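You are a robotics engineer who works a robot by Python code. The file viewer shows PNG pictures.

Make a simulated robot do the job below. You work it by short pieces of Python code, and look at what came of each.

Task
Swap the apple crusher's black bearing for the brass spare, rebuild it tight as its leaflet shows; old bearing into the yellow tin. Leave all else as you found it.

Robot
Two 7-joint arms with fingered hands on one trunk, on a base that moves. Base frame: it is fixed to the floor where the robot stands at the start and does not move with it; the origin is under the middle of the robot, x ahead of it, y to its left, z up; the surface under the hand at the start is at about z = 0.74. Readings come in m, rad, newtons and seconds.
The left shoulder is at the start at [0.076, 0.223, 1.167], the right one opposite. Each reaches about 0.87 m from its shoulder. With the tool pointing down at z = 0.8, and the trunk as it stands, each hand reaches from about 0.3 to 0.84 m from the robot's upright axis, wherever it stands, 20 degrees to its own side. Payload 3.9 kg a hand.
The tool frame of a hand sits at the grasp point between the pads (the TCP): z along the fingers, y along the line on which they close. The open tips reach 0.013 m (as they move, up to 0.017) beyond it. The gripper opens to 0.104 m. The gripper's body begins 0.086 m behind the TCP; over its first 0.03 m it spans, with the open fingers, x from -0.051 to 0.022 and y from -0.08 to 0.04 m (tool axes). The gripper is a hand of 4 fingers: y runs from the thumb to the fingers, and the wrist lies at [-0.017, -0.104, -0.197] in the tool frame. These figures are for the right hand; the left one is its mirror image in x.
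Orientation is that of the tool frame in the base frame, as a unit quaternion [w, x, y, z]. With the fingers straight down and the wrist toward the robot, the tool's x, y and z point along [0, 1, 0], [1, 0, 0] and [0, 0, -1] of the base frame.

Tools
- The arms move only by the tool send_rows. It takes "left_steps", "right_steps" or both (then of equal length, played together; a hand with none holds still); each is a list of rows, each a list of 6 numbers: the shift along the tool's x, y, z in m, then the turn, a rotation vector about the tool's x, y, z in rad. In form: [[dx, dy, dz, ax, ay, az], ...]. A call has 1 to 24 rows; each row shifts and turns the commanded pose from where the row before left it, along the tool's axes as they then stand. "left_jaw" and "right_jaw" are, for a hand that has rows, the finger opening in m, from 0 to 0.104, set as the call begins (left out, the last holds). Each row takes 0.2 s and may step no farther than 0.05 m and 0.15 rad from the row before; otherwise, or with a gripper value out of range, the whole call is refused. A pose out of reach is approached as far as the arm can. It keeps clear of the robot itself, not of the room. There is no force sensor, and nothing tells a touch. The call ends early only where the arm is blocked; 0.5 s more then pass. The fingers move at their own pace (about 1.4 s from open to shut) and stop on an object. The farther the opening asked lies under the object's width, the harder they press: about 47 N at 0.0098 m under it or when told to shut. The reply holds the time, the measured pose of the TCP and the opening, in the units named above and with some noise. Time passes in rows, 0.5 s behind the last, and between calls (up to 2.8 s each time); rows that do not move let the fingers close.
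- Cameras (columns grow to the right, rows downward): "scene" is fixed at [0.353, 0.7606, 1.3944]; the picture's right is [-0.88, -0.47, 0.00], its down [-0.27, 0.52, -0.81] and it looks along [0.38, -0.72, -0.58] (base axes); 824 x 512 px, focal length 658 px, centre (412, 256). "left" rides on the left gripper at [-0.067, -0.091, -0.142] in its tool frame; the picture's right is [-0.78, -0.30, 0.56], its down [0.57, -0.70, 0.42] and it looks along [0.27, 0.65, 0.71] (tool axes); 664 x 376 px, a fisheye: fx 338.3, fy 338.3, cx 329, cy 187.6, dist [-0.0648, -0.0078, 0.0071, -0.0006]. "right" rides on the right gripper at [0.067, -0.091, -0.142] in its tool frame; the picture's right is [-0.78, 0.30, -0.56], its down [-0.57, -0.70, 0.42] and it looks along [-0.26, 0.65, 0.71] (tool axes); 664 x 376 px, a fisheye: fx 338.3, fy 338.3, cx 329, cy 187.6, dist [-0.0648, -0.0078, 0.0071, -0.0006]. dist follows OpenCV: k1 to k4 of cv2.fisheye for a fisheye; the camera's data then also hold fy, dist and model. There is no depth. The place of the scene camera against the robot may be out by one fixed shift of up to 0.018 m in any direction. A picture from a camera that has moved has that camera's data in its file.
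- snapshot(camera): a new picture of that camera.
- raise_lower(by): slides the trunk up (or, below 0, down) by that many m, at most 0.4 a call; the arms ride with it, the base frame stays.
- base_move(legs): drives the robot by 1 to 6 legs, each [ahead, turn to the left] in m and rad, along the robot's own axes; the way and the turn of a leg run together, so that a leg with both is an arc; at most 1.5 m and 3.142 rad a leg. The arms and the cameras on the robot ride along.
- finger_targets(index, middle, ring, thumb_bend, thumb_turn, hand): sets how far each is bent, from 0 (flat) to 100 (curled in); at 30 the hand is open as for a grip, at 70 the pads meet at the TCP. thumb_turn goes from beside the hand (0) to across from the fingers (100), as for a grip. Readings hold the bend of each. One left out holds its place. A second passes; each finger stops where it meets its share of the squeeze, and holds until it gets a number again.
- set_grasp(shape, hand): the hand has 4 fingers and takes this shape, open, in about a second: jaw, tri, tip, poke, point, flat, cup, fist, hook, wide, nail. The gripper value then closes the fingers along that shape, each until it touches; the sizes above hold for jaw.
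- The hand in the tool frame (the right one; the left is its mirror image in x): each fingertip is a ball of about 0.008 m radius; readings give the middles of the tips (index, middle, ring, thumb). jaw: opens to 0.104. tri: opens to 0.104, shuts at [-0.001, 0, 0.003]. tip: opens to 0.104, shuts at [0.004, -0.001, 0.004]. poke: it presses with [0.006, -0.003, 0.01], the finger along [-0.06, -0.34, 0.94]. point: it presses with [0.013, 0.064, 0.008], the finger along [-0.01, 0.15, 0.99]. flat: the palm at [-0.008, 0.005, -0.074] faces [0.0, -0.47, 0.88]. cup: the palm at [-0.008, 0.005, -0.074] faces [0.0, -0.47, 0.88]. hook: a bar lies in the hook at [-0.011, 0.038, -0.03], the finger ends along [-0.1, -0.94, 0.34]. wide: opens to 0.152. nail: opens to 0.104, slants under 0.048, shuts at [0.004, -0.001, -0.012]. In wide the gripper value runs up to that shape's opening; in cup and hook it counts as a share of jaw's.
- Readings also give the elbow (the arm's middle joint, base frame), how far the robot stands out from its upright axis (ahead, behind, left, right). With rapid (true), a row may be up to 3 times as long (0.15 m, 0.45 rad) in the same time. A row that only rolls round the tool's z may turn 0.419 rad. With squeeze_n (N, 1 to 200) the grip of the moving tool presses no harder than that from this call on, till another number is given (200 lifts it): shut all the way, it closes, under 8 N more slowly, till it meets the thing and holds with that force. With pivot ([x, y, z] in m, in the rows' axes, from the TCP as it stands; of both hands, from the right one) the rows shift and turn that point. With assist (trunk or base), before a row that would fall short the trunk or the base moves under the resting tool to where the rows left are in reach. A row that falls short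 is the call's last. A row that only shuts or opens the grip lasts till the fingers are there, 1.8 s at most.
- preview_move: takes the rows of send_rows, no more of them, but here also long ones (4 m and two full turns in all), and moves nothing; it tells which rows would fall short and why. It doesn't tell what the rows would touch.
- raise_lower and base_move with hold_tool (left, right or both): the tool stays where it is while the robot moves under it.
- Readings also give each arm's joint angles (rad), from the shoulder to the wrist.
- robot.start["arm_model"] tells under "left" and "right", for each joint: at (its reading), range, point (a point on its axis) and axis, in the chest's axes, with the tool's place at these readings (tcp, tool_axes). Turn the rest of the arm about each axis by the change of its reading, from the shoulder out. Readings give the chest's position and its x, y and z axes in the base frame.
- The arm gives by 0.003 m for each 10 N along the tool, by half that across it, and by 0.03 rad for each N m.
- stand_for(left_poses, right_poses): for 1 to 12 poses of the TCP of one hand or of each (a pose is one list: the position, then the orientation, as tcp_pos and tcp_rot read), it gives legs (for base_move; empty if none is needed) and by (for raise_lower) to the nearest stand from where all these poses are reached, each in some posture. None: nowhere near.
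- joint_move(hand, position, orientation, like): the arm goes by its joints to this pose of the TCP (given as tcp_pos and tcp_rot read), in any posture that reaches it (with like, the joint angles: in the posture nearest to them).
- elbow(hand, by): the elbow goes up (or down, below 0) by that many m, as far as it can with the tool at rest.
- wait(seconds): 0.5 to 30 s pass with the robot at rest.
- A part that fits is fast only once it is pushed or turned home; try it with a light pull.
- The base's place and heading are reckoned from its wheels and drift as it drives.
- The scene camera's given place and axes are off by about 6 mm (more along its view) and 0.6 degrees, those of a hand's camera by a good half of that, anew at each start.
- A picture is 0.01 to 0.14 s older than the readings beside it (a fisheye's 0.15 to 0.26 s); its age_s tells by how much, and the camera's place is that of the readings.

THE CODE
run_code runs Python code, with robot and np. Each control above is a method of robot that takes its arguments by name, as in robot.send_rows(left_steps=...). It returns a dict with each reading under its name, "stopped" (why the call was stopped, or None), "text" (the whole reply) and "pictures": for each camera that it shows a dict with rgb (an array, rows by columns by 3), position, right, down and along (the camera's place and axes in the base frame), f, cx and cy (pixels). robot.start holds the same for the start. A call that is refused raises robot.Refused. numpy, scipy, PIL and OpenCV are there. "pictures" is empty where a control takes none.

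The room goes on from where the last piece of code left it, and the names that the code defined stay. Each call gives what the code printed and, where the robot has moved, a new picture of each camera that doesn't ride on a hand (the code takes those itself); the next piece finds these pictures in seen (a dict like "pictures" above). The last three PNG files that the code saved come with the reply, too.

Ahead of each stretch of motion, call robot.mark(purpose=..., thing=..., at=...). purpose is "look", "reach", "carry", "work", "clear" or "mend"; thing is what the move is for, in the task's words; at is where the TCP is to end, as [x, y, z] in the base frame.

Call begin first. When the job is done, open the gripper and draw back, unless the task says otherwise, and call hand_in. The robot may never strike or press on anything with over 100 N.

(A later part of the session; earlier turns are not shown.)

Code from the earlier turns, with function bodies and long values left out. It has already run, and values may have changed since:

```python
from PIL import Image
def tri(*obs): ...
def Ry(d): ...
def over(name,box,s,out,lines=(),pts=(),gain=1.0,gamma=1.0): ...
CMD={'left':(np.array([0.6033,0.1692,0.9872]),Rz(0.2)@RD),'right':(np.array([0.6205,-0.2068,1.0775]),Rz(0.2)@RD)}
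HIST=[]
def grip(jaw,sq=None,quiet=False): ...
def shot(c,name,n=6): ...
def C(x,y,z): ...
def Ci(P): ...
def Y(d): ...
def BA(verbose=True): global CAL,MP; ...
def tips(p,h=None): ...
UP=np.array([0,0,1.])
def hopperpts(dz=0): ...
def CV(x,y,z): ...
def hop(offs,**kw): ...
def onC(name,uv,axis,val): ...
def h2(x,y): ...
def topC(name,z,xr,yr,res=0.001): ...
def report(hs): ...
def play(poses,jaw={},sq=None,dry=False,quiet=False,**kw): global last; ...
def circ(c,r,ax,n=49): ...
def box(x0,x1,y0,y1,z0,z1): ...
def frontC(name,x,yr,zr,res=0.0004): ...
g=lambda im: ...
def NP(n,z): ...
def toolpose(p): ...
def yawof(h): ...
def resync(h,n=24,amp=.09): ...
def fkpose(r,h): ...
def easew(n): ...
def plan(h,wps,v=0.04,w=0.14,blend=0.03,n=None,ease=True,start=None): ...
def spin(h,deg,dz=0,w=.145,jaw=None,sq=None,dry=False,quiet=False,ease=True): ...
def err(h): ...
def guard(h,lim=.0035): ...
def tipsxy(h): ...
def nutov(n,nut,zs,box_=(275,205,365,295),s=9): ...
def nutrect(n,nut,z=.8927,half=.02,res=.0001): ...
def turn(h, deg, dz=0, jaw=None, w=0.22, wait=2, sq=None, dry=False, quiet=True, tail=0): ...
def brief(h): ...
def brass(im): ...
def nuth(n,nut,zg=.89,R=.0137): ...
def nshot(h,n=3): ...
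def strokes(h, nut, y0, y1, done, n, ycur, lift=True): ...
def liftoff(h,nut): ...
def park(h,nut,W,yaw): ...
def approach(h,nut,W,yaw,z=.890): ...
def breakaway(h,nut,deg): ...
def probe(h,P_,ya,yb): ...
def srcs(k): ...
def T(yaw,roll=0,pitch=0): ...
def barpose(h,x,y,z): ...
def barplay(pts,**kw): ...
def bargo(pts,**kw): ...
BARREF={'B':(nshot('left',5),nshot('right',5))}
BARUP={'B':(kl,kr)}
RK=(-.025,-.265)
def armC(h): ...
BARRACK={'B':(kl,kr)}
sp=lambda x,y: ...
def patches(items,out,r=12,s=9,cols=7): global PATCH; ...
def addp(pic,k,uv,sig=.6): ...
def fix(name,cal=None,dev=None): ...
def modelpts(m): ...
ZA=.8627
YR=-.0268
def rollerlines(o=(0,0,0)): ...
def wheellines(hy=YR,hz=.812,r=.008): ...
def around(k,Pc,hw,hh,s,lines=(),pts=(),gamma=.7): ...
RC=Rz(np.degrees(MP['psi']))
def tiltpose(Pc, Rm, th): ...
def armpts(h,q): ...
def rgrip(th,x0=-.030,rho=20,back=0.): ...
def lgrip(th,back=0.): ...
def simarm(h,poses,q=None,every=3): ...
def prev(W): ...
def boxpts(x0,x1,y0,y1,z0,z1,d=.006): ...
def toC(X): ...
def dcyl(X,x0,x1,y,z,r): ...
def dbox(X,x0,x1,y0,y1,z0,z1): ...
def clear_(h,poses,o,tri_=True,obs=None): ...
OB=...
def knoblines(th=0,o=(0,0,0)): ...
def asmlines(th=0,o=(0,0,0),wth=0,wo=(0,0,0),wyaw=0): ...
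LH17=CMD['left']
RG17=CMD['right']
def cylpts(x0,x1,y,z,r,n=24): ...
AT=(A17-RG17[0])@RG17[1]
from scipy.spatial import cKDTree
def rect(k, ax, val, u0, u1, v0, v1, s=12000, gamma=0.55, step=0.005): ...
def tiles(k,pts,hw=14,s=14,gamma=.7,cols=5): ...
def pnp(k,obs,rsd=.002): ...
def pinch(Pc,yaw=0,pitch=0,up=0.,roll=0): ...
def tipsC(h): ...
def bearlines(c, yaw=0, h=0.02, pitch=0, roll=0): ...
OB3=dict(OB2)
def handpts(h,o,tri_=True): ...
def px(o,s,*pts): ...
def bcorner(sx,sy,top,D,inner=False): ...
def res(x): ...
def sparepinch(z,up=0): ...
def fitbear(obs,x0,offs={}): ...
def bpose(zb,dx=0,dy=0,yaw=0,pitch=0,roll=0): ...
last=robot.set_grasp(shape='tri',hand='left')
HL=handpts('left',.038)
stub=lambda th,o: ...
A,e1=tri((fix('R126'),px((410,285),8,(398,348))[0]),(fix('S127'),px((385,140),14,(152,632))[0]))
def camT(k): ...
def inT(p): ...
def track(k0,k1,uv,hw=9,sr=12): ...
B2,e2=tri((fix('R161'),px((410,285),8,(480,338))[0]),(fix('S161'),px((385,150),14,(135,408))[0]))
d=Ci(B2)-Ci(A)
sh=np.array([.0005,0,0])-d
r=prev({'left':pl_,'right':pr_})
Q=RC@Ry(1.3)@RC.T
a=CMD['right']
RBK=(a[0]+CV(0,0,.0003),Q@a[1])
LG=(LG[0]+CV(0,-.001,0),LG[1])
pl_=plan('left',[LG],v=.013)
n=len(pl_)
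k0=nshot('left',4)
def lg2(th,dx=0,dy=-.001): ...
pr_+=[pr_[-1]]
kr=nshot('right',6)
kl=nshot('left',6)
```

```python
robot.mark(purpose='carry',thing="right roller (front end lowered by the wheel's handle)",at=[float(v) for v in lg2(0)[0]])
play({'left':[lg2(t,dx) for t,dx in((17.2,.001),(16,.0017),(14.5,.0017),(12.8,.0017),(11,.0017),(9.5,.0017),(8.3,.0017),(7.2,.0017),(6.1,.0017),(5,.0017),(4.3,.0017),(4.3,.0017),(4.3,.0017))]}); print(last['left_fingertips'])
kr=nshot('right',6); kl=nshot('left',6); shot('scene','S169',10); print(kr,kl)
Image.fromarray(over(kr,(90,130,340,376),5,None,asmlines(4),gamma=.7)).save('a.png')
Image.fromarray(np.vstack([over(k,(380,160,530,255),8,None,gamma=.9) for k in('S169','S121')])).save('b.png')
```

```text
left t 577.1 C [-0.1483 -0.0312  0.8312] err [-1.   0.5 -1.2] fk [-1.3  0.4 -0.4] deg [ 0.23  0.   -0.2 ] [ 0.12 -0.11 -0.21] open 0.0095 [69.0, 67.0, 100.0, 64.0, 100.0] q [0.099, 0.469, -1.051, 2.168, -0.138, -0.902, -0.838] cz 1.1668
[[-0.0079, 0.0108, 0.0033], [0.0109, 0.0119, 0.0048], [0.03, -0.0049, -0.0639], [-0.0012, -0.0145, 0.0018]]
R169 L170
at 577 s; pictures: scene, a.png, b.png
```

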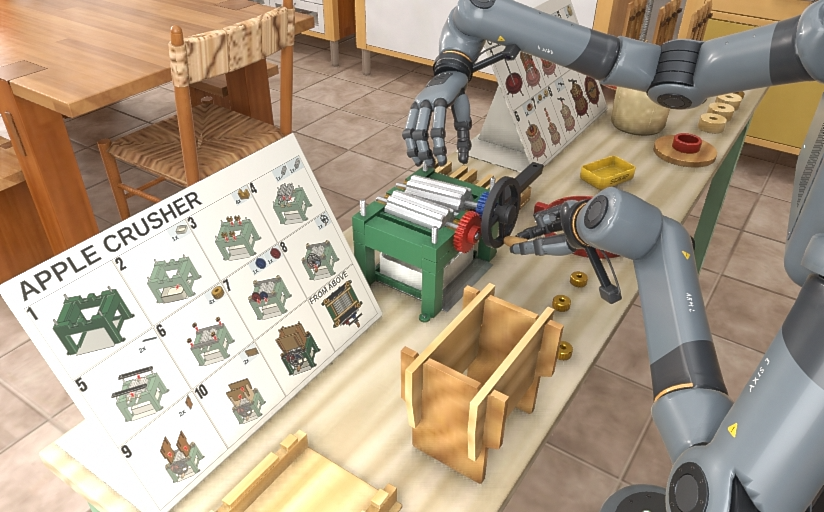

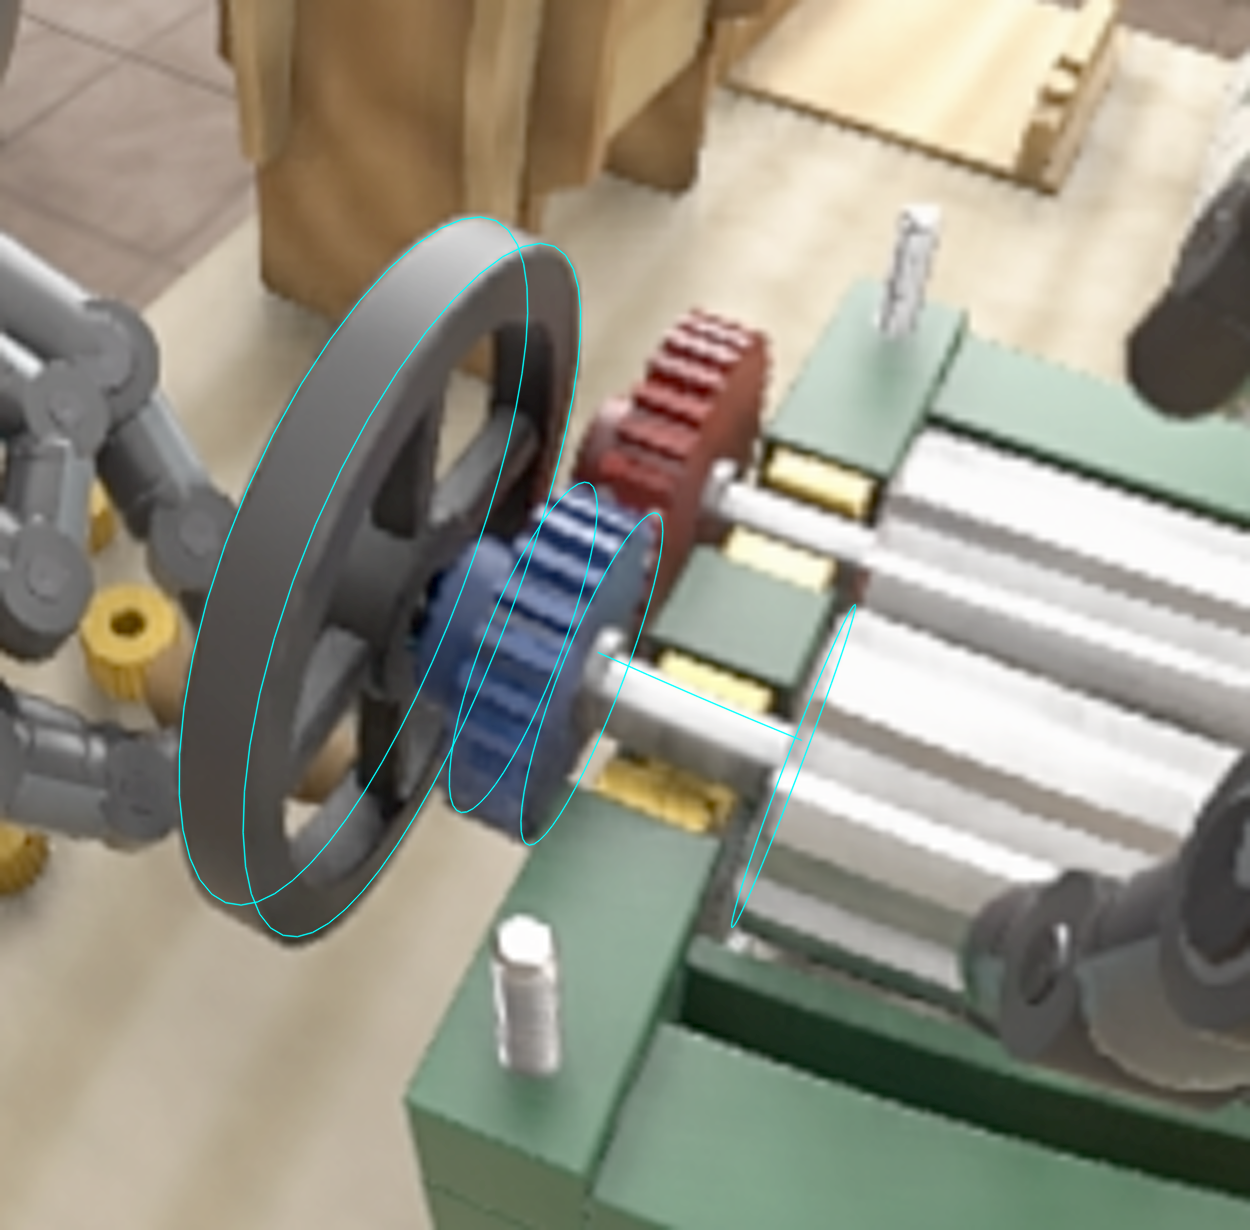

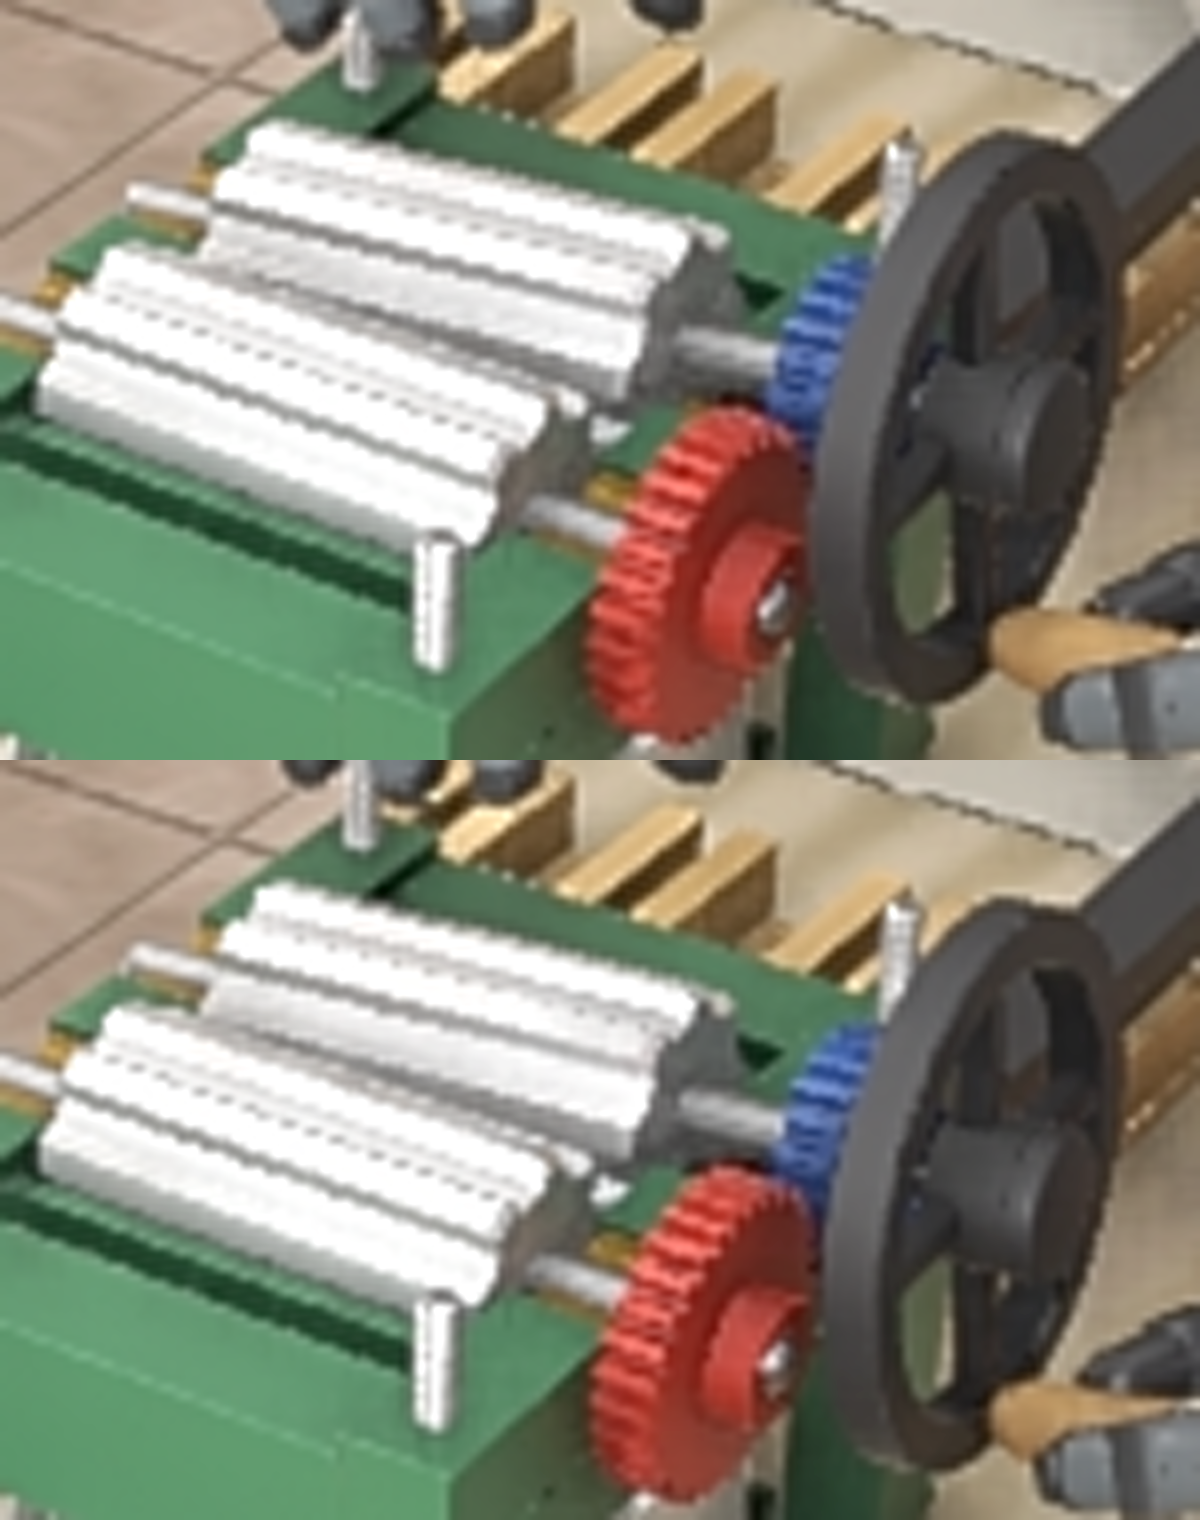

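```python
play({'left':[lg2(t,.0017,-.0005) for t in(3.5,2.5,1.5,.7,.1,-.2,-.2,-.2)]}); print(last['left_fingertips'])
kr=nshot('right',8); kl=nshot('left',6); shot('scene','S171',10); print(kr,kl)
Image.fromarray(np.hstack([around(k,C(-.08,YR,.865),80,80,6,asmlines(0),gamma=.7) for k in(kr,'R116')])).save('a.png')
Image.fromarray(over('S171',(380,160,530,265),10,None,gamma=.9)).save('b.png')
```

```text
left t 578.7 C [-0.1457 -0.0307  0.8137] err [-1.1 -0.5  0.2] fk [-0.9 -1.1  0.7] deg [-0.05  0.01 -0.03] [-0.11 -0.08 -0.07] open 0.0094 [69.0, 67.0, 100.0, 64.0, 100.0] q [0.042, 0.459, -1.058, 2.091, -0.274, -0.764, -0.815] cz 1.1668
[[-0.0079, 0.0108, 0.0033], [0.0109, 0.0119, 0.0048], [0.03, -0.0049, -0.0639], [0.0005, -0.0138, 0.0019]]
R171 L172
at 579 s; pictures: scene, a.png, b.png
```

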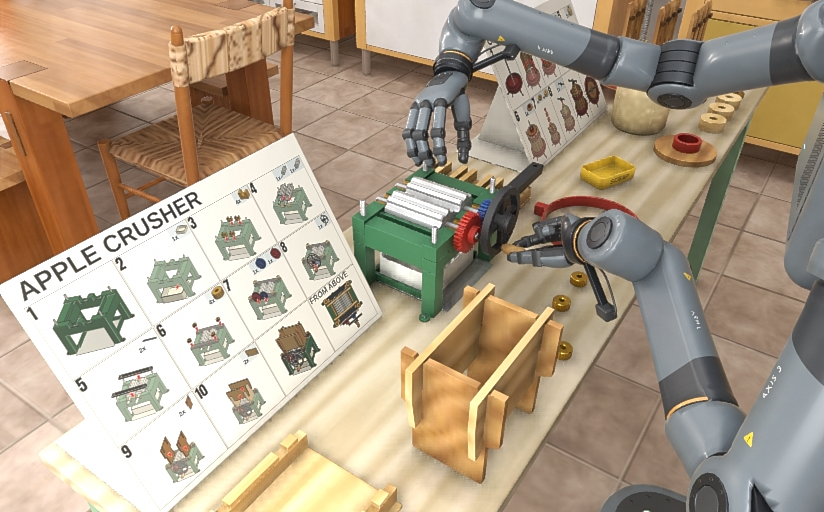

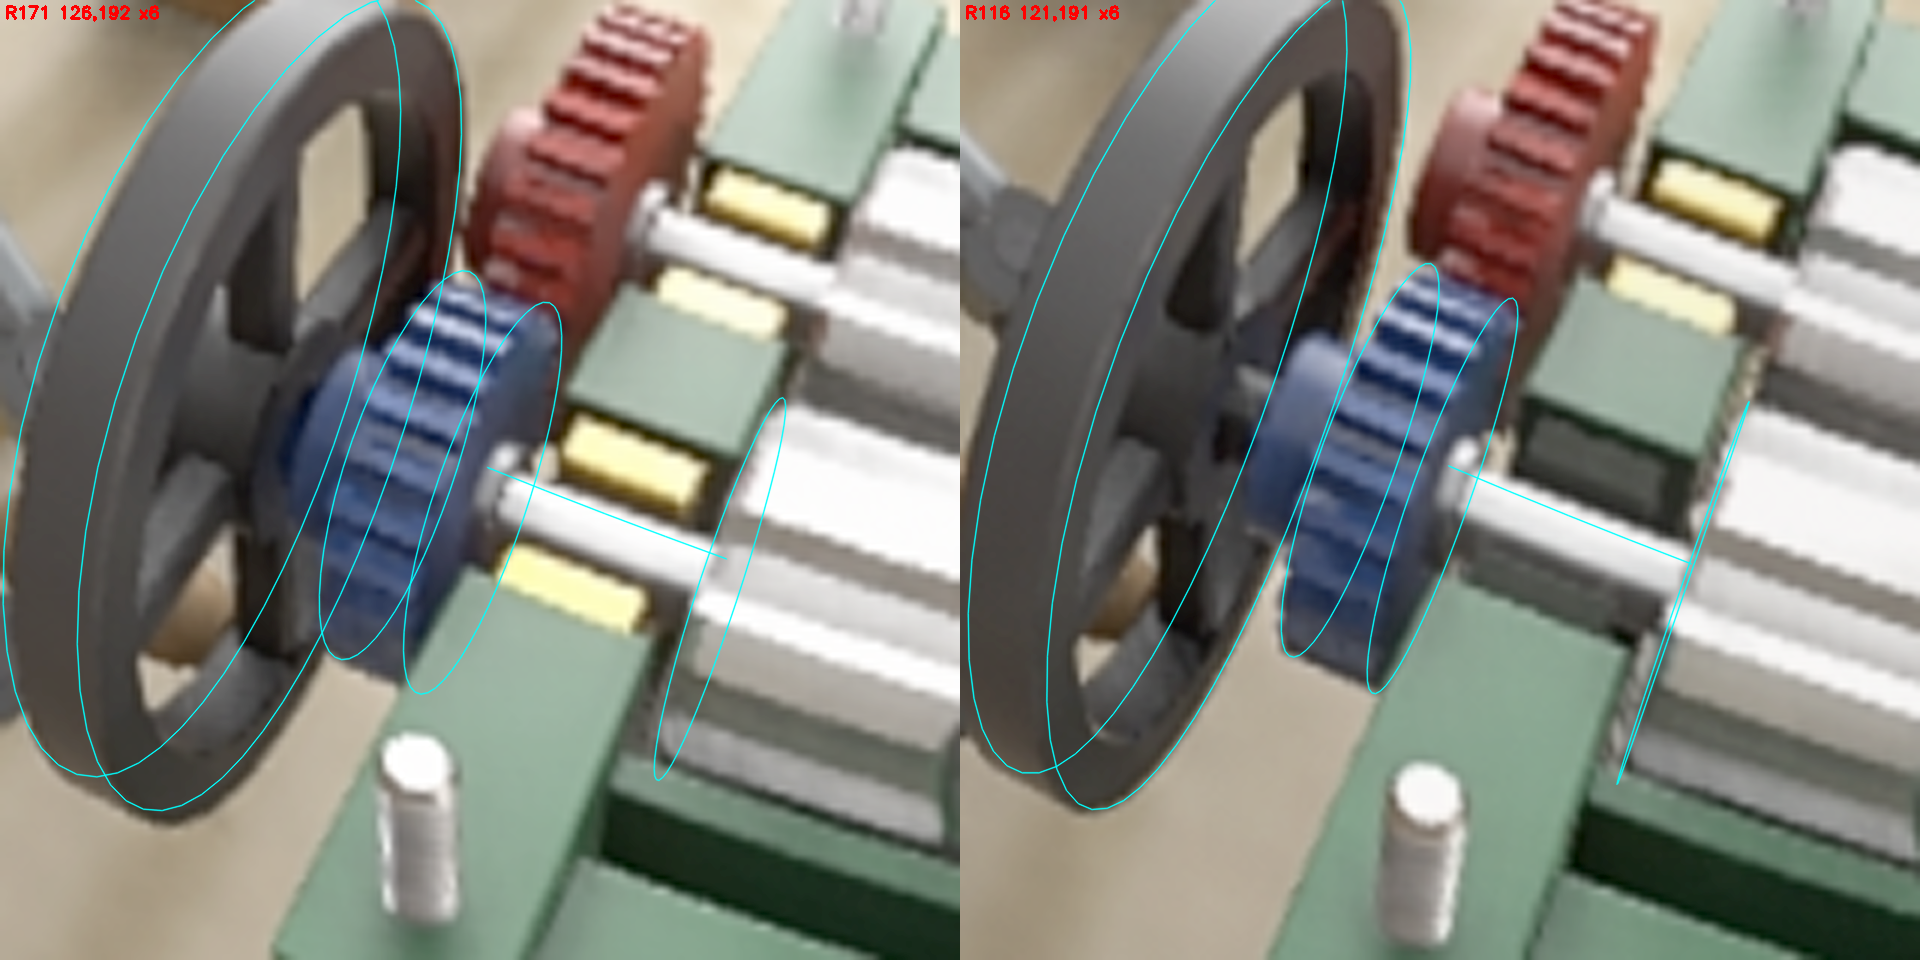

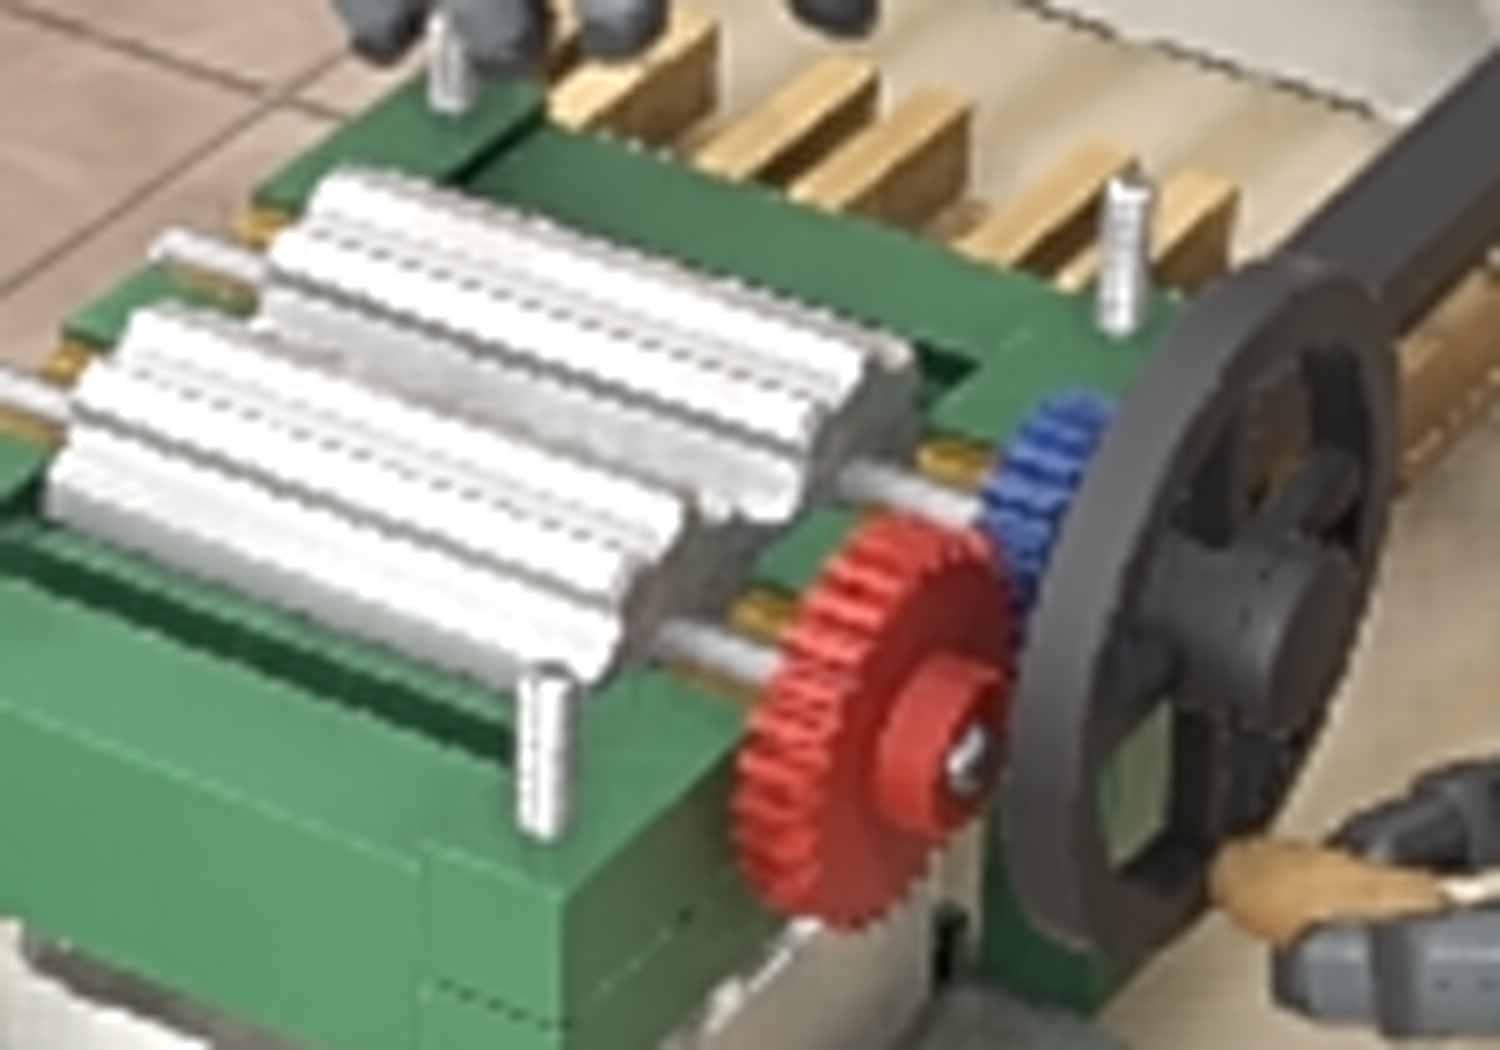

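```python
print(BARREF,BARUP,BARRACK,RK)
for cmd,rd in HIST:
    if 436<rd['time_s']<477: print(rd['time_s'],[(Ci(cmd[h][0]).round(4).tolist(),((fkpose(rd,h)[0]-cmd[h][0])*1000).round(1).tolist(),rd[h+'_opening']) for h in('left','right')])
```

```text
{'B': ('L86', 'R87'), 'F': ('L94', 'R95')} {'B': ('L88', 'R89'), 'F': ('L96', 'R97')} {'B': ('L92', 'R93'), 'F': ('L98', 'R99')} (-0.025, -0.265)
437.0 [([-0.2416, 0.3084, 0.9282], [0.5, 0.7, 0.2], 0.0286), ([0.0638, -0.0639, 0.9085], [0.2, -1.4, -2.6], 0.0364)]
438.3 [([-0.2416, 0.3084, 0.9282], [0.5, 0.2, 0.6], 0.0286), ([0.0638, -0.0639, 0.8785], [0.4, 0.0, 0.4], 0.0364)]
440.2 [([-0.2416, 0.3084, 0.9282], [0.5, 0.2, 0.5], 0.0286), ([0.0638, -0.0639, 0.8785], [-0.8, -0.5, -0.8], 0.0164)]
441.5 [([-0.2416, 0.3084, 0.9282], [0.5, 0.2, 0.6], 0.0286), ([0.0638, -0.0639, 0.8865], [-0.5, -1.0, 0.3], 0.017)]
442.4 [([-0.2416, 0.3084, 0.9282], [0.5, 0.2, 0.6], 0.0286), ([0.0638, -0.0639, 0.8925], [-0.2, -0.2, 1.6], 0.0173)]
443.6 [([-0.2417, 0.3085, 0.9281], [0.6, 0.2, 0.6], 0.0286), ([0.0638, -0.0639, 0.879], [-0.1, -0.8, 1.2], 0.017)]
448.2 [([0.0638, 0.0761, 0.91], [-1.6, -1.2, 1.8], 0.0369), ([0.0638, -0.0779, 0.8805], [0.2, -0.9, 0.9], 0.0379)]
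449.3 [([0.0638, 0.0761, 0.8795], [0.6, -0.2, 0.4], 0.0369), ([0.0638, -0.0779, 0.8795], [-1.0, -1.0, -0.8], 0.0379)]
451.4 [([0.0638, 0.0761, 0.8795], [-0.6, 0.4, -0.8], 0.0181), ([0.0638, -0.0779, 0.8795], [-0.8, -0.7, -0.6], 0.0203)]
453.3 [([0.0638, 0.0761, 0.912], [0.9, 0.2, 2.3], 0.0185), ([0.0638, -0.0779, 0.912], [0.4, -0.1, 1.4], 0.0197)]
456.2 [([-0.0254, -0.1889, 0.86], [1.3, -0.3, -0.1], 0.0185), ([-0.0254, -0.3429, 0.86], [0.6, -1.4, 1.2], 0.0197)]
458.2 [([-0.0254, -0.1889, 0.779], [0.8, 0.2, 1.1], 0.0185), ([-0.0254, -0.3429, 0.779], [1.3, 0.3, 1.3], 0.0197)]
459.8 [([-0.0254, -0.1889, 0.779], [-0.0, -1.5, 2.1], 0.0371), ([-0.0254, -0.3429, 0.779], [1.2, 0.3, 0.4], 0.0395)]
462.9 [([-0.0646, 0.0761, 0.915], [1.5, -0.2, 2.3], 0.0373), ([-0.0646, -0.0779, 0.915], [1.7, 0.0, 0.1], 0.0396)]
464.2 [([-0.0646, 0.0761, 0.8795], [0.6, -0.2, 2.1], 0.0373), ([-0.0646, -0.0779, 0.8795], [0.1, 1.3, 1.5], 0.0396)]
465.5 [([-0.0646, 0.0761, 0.8795], [0.3, -0.3, 2.0], 0.0207), ([-0.0646, -0.0779, 0.8795], [0.3, 0.3, 1.2], 0.0177)]
467.8 [([-0.0646, 0.0761, 0.912], [0.3, -0.2, 2.2], 0.0204), ([-0.0646, -0.0779, 0.912], [0.1, 0.4, 0.9], 0.0189)]
470.9 [([-0.0254, -0.1889, 0.83], [0.6, -0.6, 1.5], 0.0201), ([-0.0254, -0.3429, 0.83], [-2.0, 1.1, 3.2], 0.0189)]
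472.3 [([-0.0254, -0.1889, 0.79], [-0.4, -0.6, 2.1], 0.0201), ([-0.0254, -0.3429, 0.79], [-0.2, -1.1, 0.5], 0.0189)]
473.7 [([-0.0254, -0.1889, 0.79], [-1.1, 0.4, -0.1], 0.0397), ([-0.0254, -0.3429, 0.79], [0.6, -0.6, 1.0], 0.038)]
476.9 [([-0.085, 0.15, 0.96], [1.5, 0.8, -1.2], 0.0394), ([-0.0005, -0.0268, 0.936], [-0.9, -0.5, -0.5], 0.0382)]
at 579 s; pictures: none, as the robot has not moved
```

```python
robot.mark(purpose='clear',thing="hand wheel's handle",at=[float(v) for v in lgrip(0,.036)[0]])
a=CMD['left']; pl_=[a,a]+plan('left',[(a[0]-.036*a[1][:,2],a[1])],v=.02)
play({'left':pl_},jaw={'left':.038})
last=robot.set_grasp(shape='tri',hand='right'); resync('right')
kr=nshot('right',8); kl=nshot('left',6); shot('scene','S173',10); print(kr,kl)
Image.fromarray(np.hstack([around(k,C(-.09,YR,.865),65,80,7,asmlines(0),gamma=.7) for k in(kr,'R114')])).save('a.png')
Image.fromarray(np.hstack([over(k,(262,226,402,376),7,None,knoblines(),gamma=.8) for k in(kl,'L113')])).save('b.png')
```

```text
left t 581.0 C [-0.1772 -0.0343  0.8307] err [0.9 1.5 0.2] fk [1.2 0.6 1.5] deg [-0.    0.14  0.14] [ 0.03 -0.02  0.19] open 0.0382 [56.0, 55.0, 95.0, 56.0, 100.0] q [-0.014, 0.475, -1.096, 2.189, -0.337, -0.829, -0.812] cz 1.1669
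resync right 24 [-0.6  0.1 -0.4] [-0.05 -0.1   0.04] res 0.00033
R173 L174
at 584 s; pictures: scene, a.png, b.png
```

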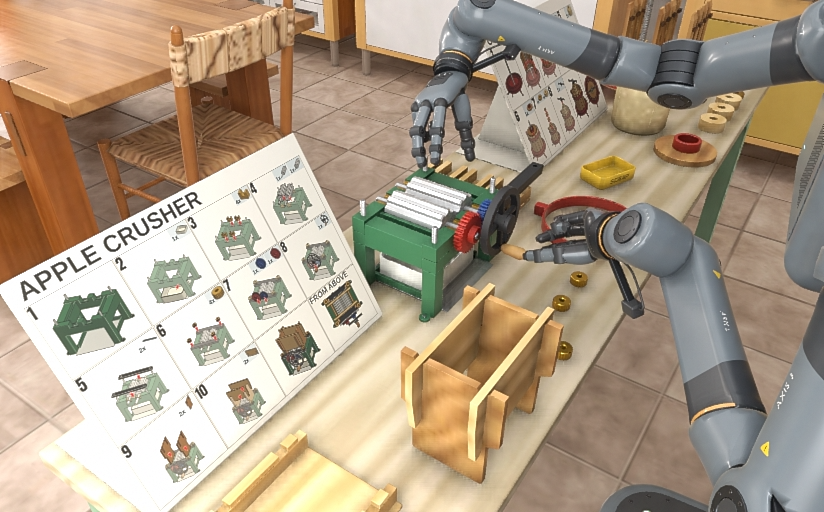

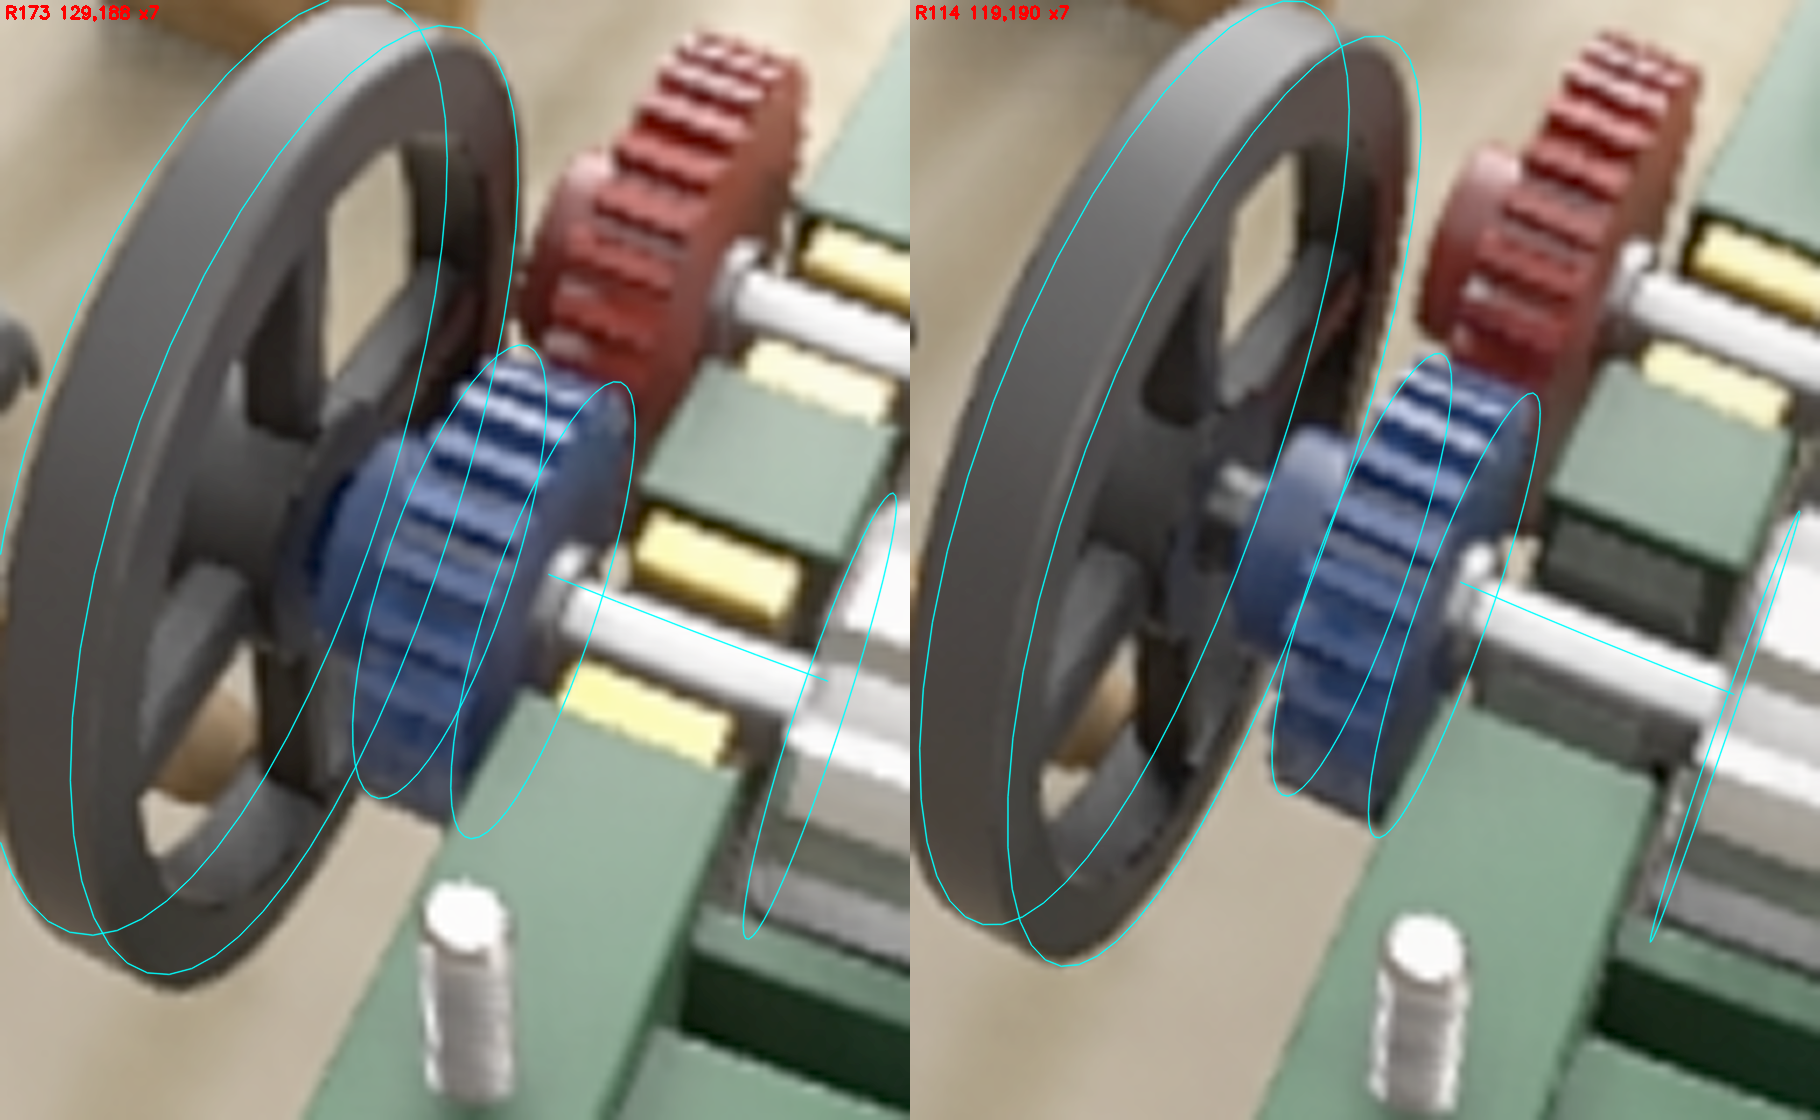

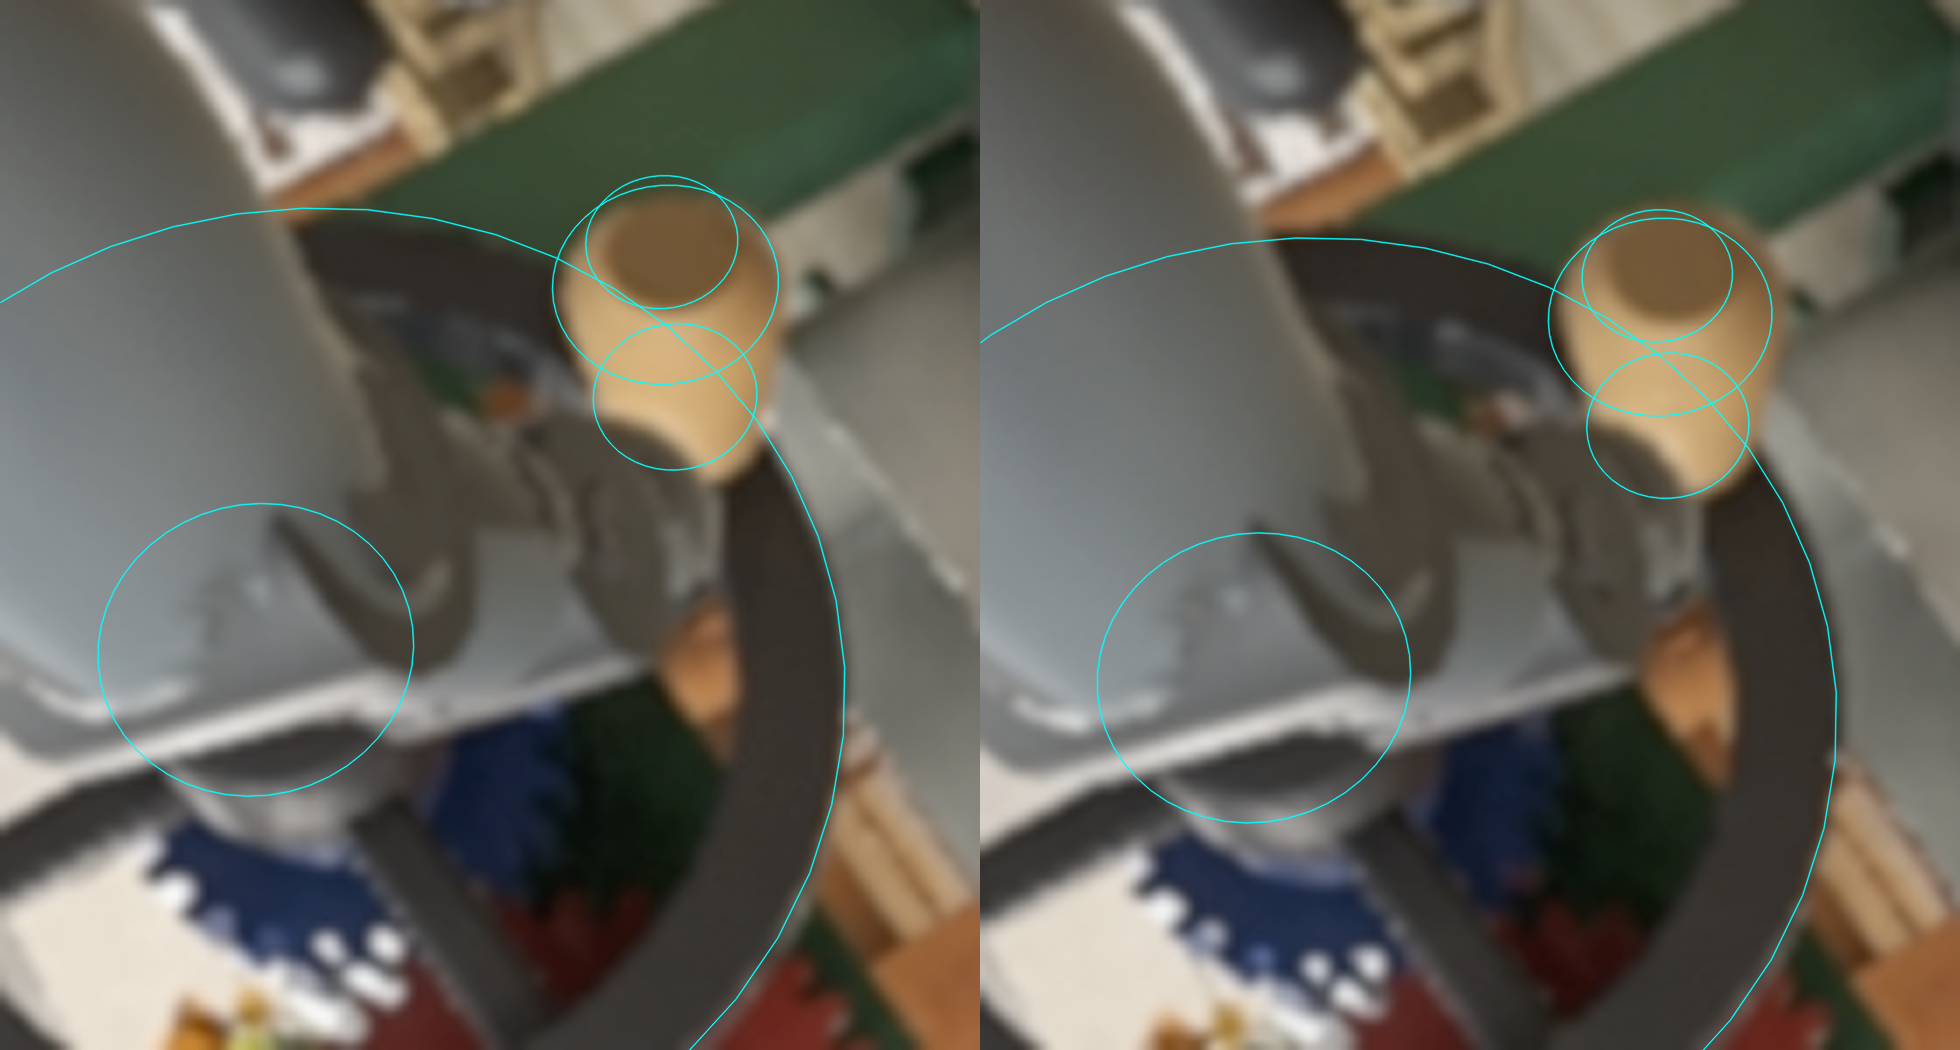

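```python
OB4=dict(OB3); OB4.update(wheel=OB['wheel'],hub=OB['hub'],knob=lambda X:dcyl(X,-.16,-.118,-.029,.815,.011),rroll=lambda X:dcyl(X,-.049,.049,YR,ZA,.025),ring=lambda X:dbox(X,-.29,-.07,-.38,-.16,.74,.765))
for k in('leaflet','cradle','nuts','tray'): OB4.pop(k)
RKX=-.0254
WL=[(C(-.19,-.05,.865),T(-80,10,-48)),(C(-.17,-.145,.885),T(-45,0,-20)),(C(-.07,-.189,.875),T(-8,-6,-3)),barpose('left',RKX,-.265,.85),barpose('left',RKX,-.265,.82)]
WR=[(C(-.01,-.13,.95),T(70,15,12)),(C(-.025,-.32,.915),T(15,10,2)),barpose('right',RKX,-.265,.865),barpose('right',RKX,-.265,.82)]
n=max(len(plan('left',WL)),len(plan('right',WR)))
pl_=plan('left',WL,n=n); pr_=plan('right',WR,n=n); pl_+=[pl_[-1]]*2; pr_+=[pr_[-1]]*2
clear_('left',pl_,.038,obs=OB4); clear_('right',pr_,.07,obs=OB4)
HRp=handpts('right',.05); print(np.round([cKDTree(a[0]+HL@a[1].T).query(b[0]+HRp@b[1].T)[0].min() for a,b in zip(pl_,pr_)],3))
r=prev({'left':pl_,'right':pr_}); q=simarm('left',pl_,every=4); q=simarm('right',pr_,every=4)
```

```text
left {'red': (0.0607, 0), 'frame': (0.0303, 19), 'studs': (0.0365, 17), 'hopper': (0.0803, 0), 'table': (0.0655, 17), 'lroll': (0.118, 0), 'wheel': (0.0378, 4), 'hub': (0.0326, 0), 'knob': (0.0164, 0), 'rroll': (0.0808, 17), 'ring': (0.0435, 17)}
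right {'red': (0.0809, 0), 'frame': (0.0366, 0), 'studs': (0.0401, 0), 'hopper': (0.2331, 0), 'table': (0.0652, 19), 'lroll': (0.0522, 0), 'wheel': (0.0862, 0), 'hub': (0.1048, 0), 'knob': (0.1427, 0), 'rroll': (0.0408, 0), 'ring': (0.0427, 17)}
[0.152 0.148 0.145 0.139 0.132 0.126 0.118 0.113 0.105 0.093 0.08  0.073 0.072 0.04  0.012 0.005 0.003 0.003 0.003 0.003]
20 ['every row is in reach']
left 0 [-0.18  -0.038  0.838] e 0.0000 [-0.02  0.45 -1.09  2.21 -0.31 -0.87 -0.79] elb [-0.552  0.305  0.895] wr [-0.341  0.042  0.971]
left 4 [-0.183 -0.082  0.872] e 0.0000 [-0.06  0.12 -1.05  2.19 -0.28 -1.13 -0.53] elb [-0.553  0.212  0.876] wr [-0.324 -0.001  1.025]
left 8 [-0.166 -0.138  0.883] e 0.0000 [-0.11 -0.23 -1.    1.97 -0.42 -1.19 -0.18] elb [-0.553  0.112  0.891] wr [-0.294 -0.056  1.046]
left 12 [-0.103 -0.175  0.878] e 0.0000 [ 0.23 -0.35 -0.87  1.62 -0.42 -1.32  0.48] elb [-0.464  0.087  0.914] wr [-0.222 -0.114  1.057]
left 16 [-0.025 -0.189  0.828] e 0.0000 [ 0.62 -0.35 -0.75  1.16 -0.24 -1.28  0.99] elb [-0.382  0.084  0.956] wr [-0.13  -0.145  1.02 ]
left 19 [-0.025 -0.189  0.82 ] e 0.0001 [ 0.61 -0.35 -0.76  1.14 -0.24 -1.26  1.  ] elb [-0.383  0.085  0.955] wr [-0.13  -0.145  1.012]
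right 0 [-0.008 -0.057  0.935] e 0.0000 [ 0.79  0.63 -0.39  1.37  1.82 -1.5  -0.7 ] elb [-0.264 -0.347  1.029] wr [ 0.063 -0.22   1.071]
right 4 [-0.012 -0.155  0.945] e 0.0000 [ 0.54  0.92 -0.29  1.76  1.66 -1.31 -0.37] elb [-0.328 -0.435  1.035] wr [-0.009 -0.304  1.112]
right 8 [-0.018 -0.237  0.93 ] e 0.0000 [ 0.26  1.11 -0.16  1.96  1.46 -1.13 -0.02] elb [-0.394 -0.483  1.048] wr [-0.069 -0.361  1.109]
right 12 [-0.024 -0.316  0.91 ] e 0.0000 [ 0.02  1.2  -0.06  2.06  1.16 -1.02  0.39] elb [-0.446 -0.505  1.062] wr [-0.114 -0.394  1.099]
right 16 [-0.025 -0.343  0.826] e 0.0000 [-0.06  1.08 -0.2   1.99  0.77 -0.93  0.68] elb [-0.466 -0.491  1.025] wr [-0.13  -0.39   1.018]
right 19 [-0.025 -0.343  0.82 ] e 0.0001 [-0.06  1.07 -0.21  1.98  0.76 -0.92  0.67] elb [-0.466 -0.49   1.023] wr [-0.13  -0.39   1.011]
at 586 s; pictures: scene
```

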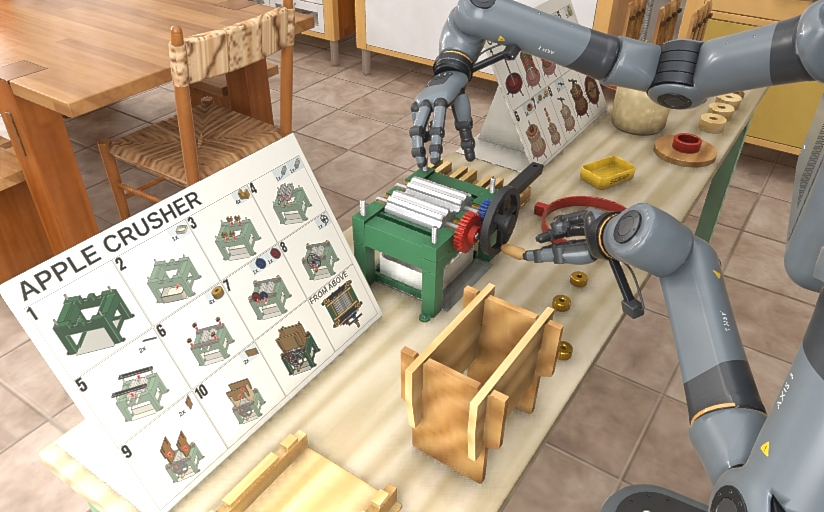

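```python
robot.mark(purpose='reach',thing='front bar',at=[float(v) for v in barpose('right',RKX,-.265,.79)[0]])
play({'left':pl_,'right':pr_},jaw={'right':.038}); print(Ci(np.array(last['left_elbow'])))
kr=nshot('right',6); kl=nshot('left',6); print(kr,kl)
bl=box(RKX-.012,RKX+.012,-.265-.0995,-.265+.0995,.7795,.7895)
Image.fromarray(np.hstack([around(kl,C(RKX,-.23,.79),120,120,4,bl,gamma=.7),around(kr,C(RKX,-.30,.79),120,120,4,bl,gamma=.7)])).save('a.png')
Image.fromarray(np.hstack([around('L98',C(RKX,-.23,.79),120,120,4,bl,gamma=.7),around('R99',C(RKX,-.30,.79),120,120,4,bl,gamma=.7)])).save('b.png')
```

```text
left t 593.5 C [-0.0254 -0.189   0.82  ] err [-2.3  1.1 -0.8] fk [-0.8  0.3 -0.6] deg [-0.12 -0.07  0.02] [-0.13 -0.11  0.12] open 0.0382 [56.0, 55.0, 95.0, 56.0, 100.0] q [1.187, 0.103, -1.454, 1.332, 0.515, -1.182, 1.642] cz 1.1652
right t 593.5 C [-0.0254 -0.343   0.82  ] err [-0.8 -0.9 -0.3] fk [-0.1 -0.6 -2.2] deg [ 0.09 -0.03 -0.08] [ 0.11  0.02 -0.1 ] open 0.0389 [56.0, 56.0, 95.0, 54.0, 100.0] q [-0.063, 1.091, -0.215, 1.976, 0.766, -0.906, 0.686] cz 1.1652
[-0.2657  0.1751  1.0571]
R175 L176
at 594 s; pictures: scene, a.png, b.png
```

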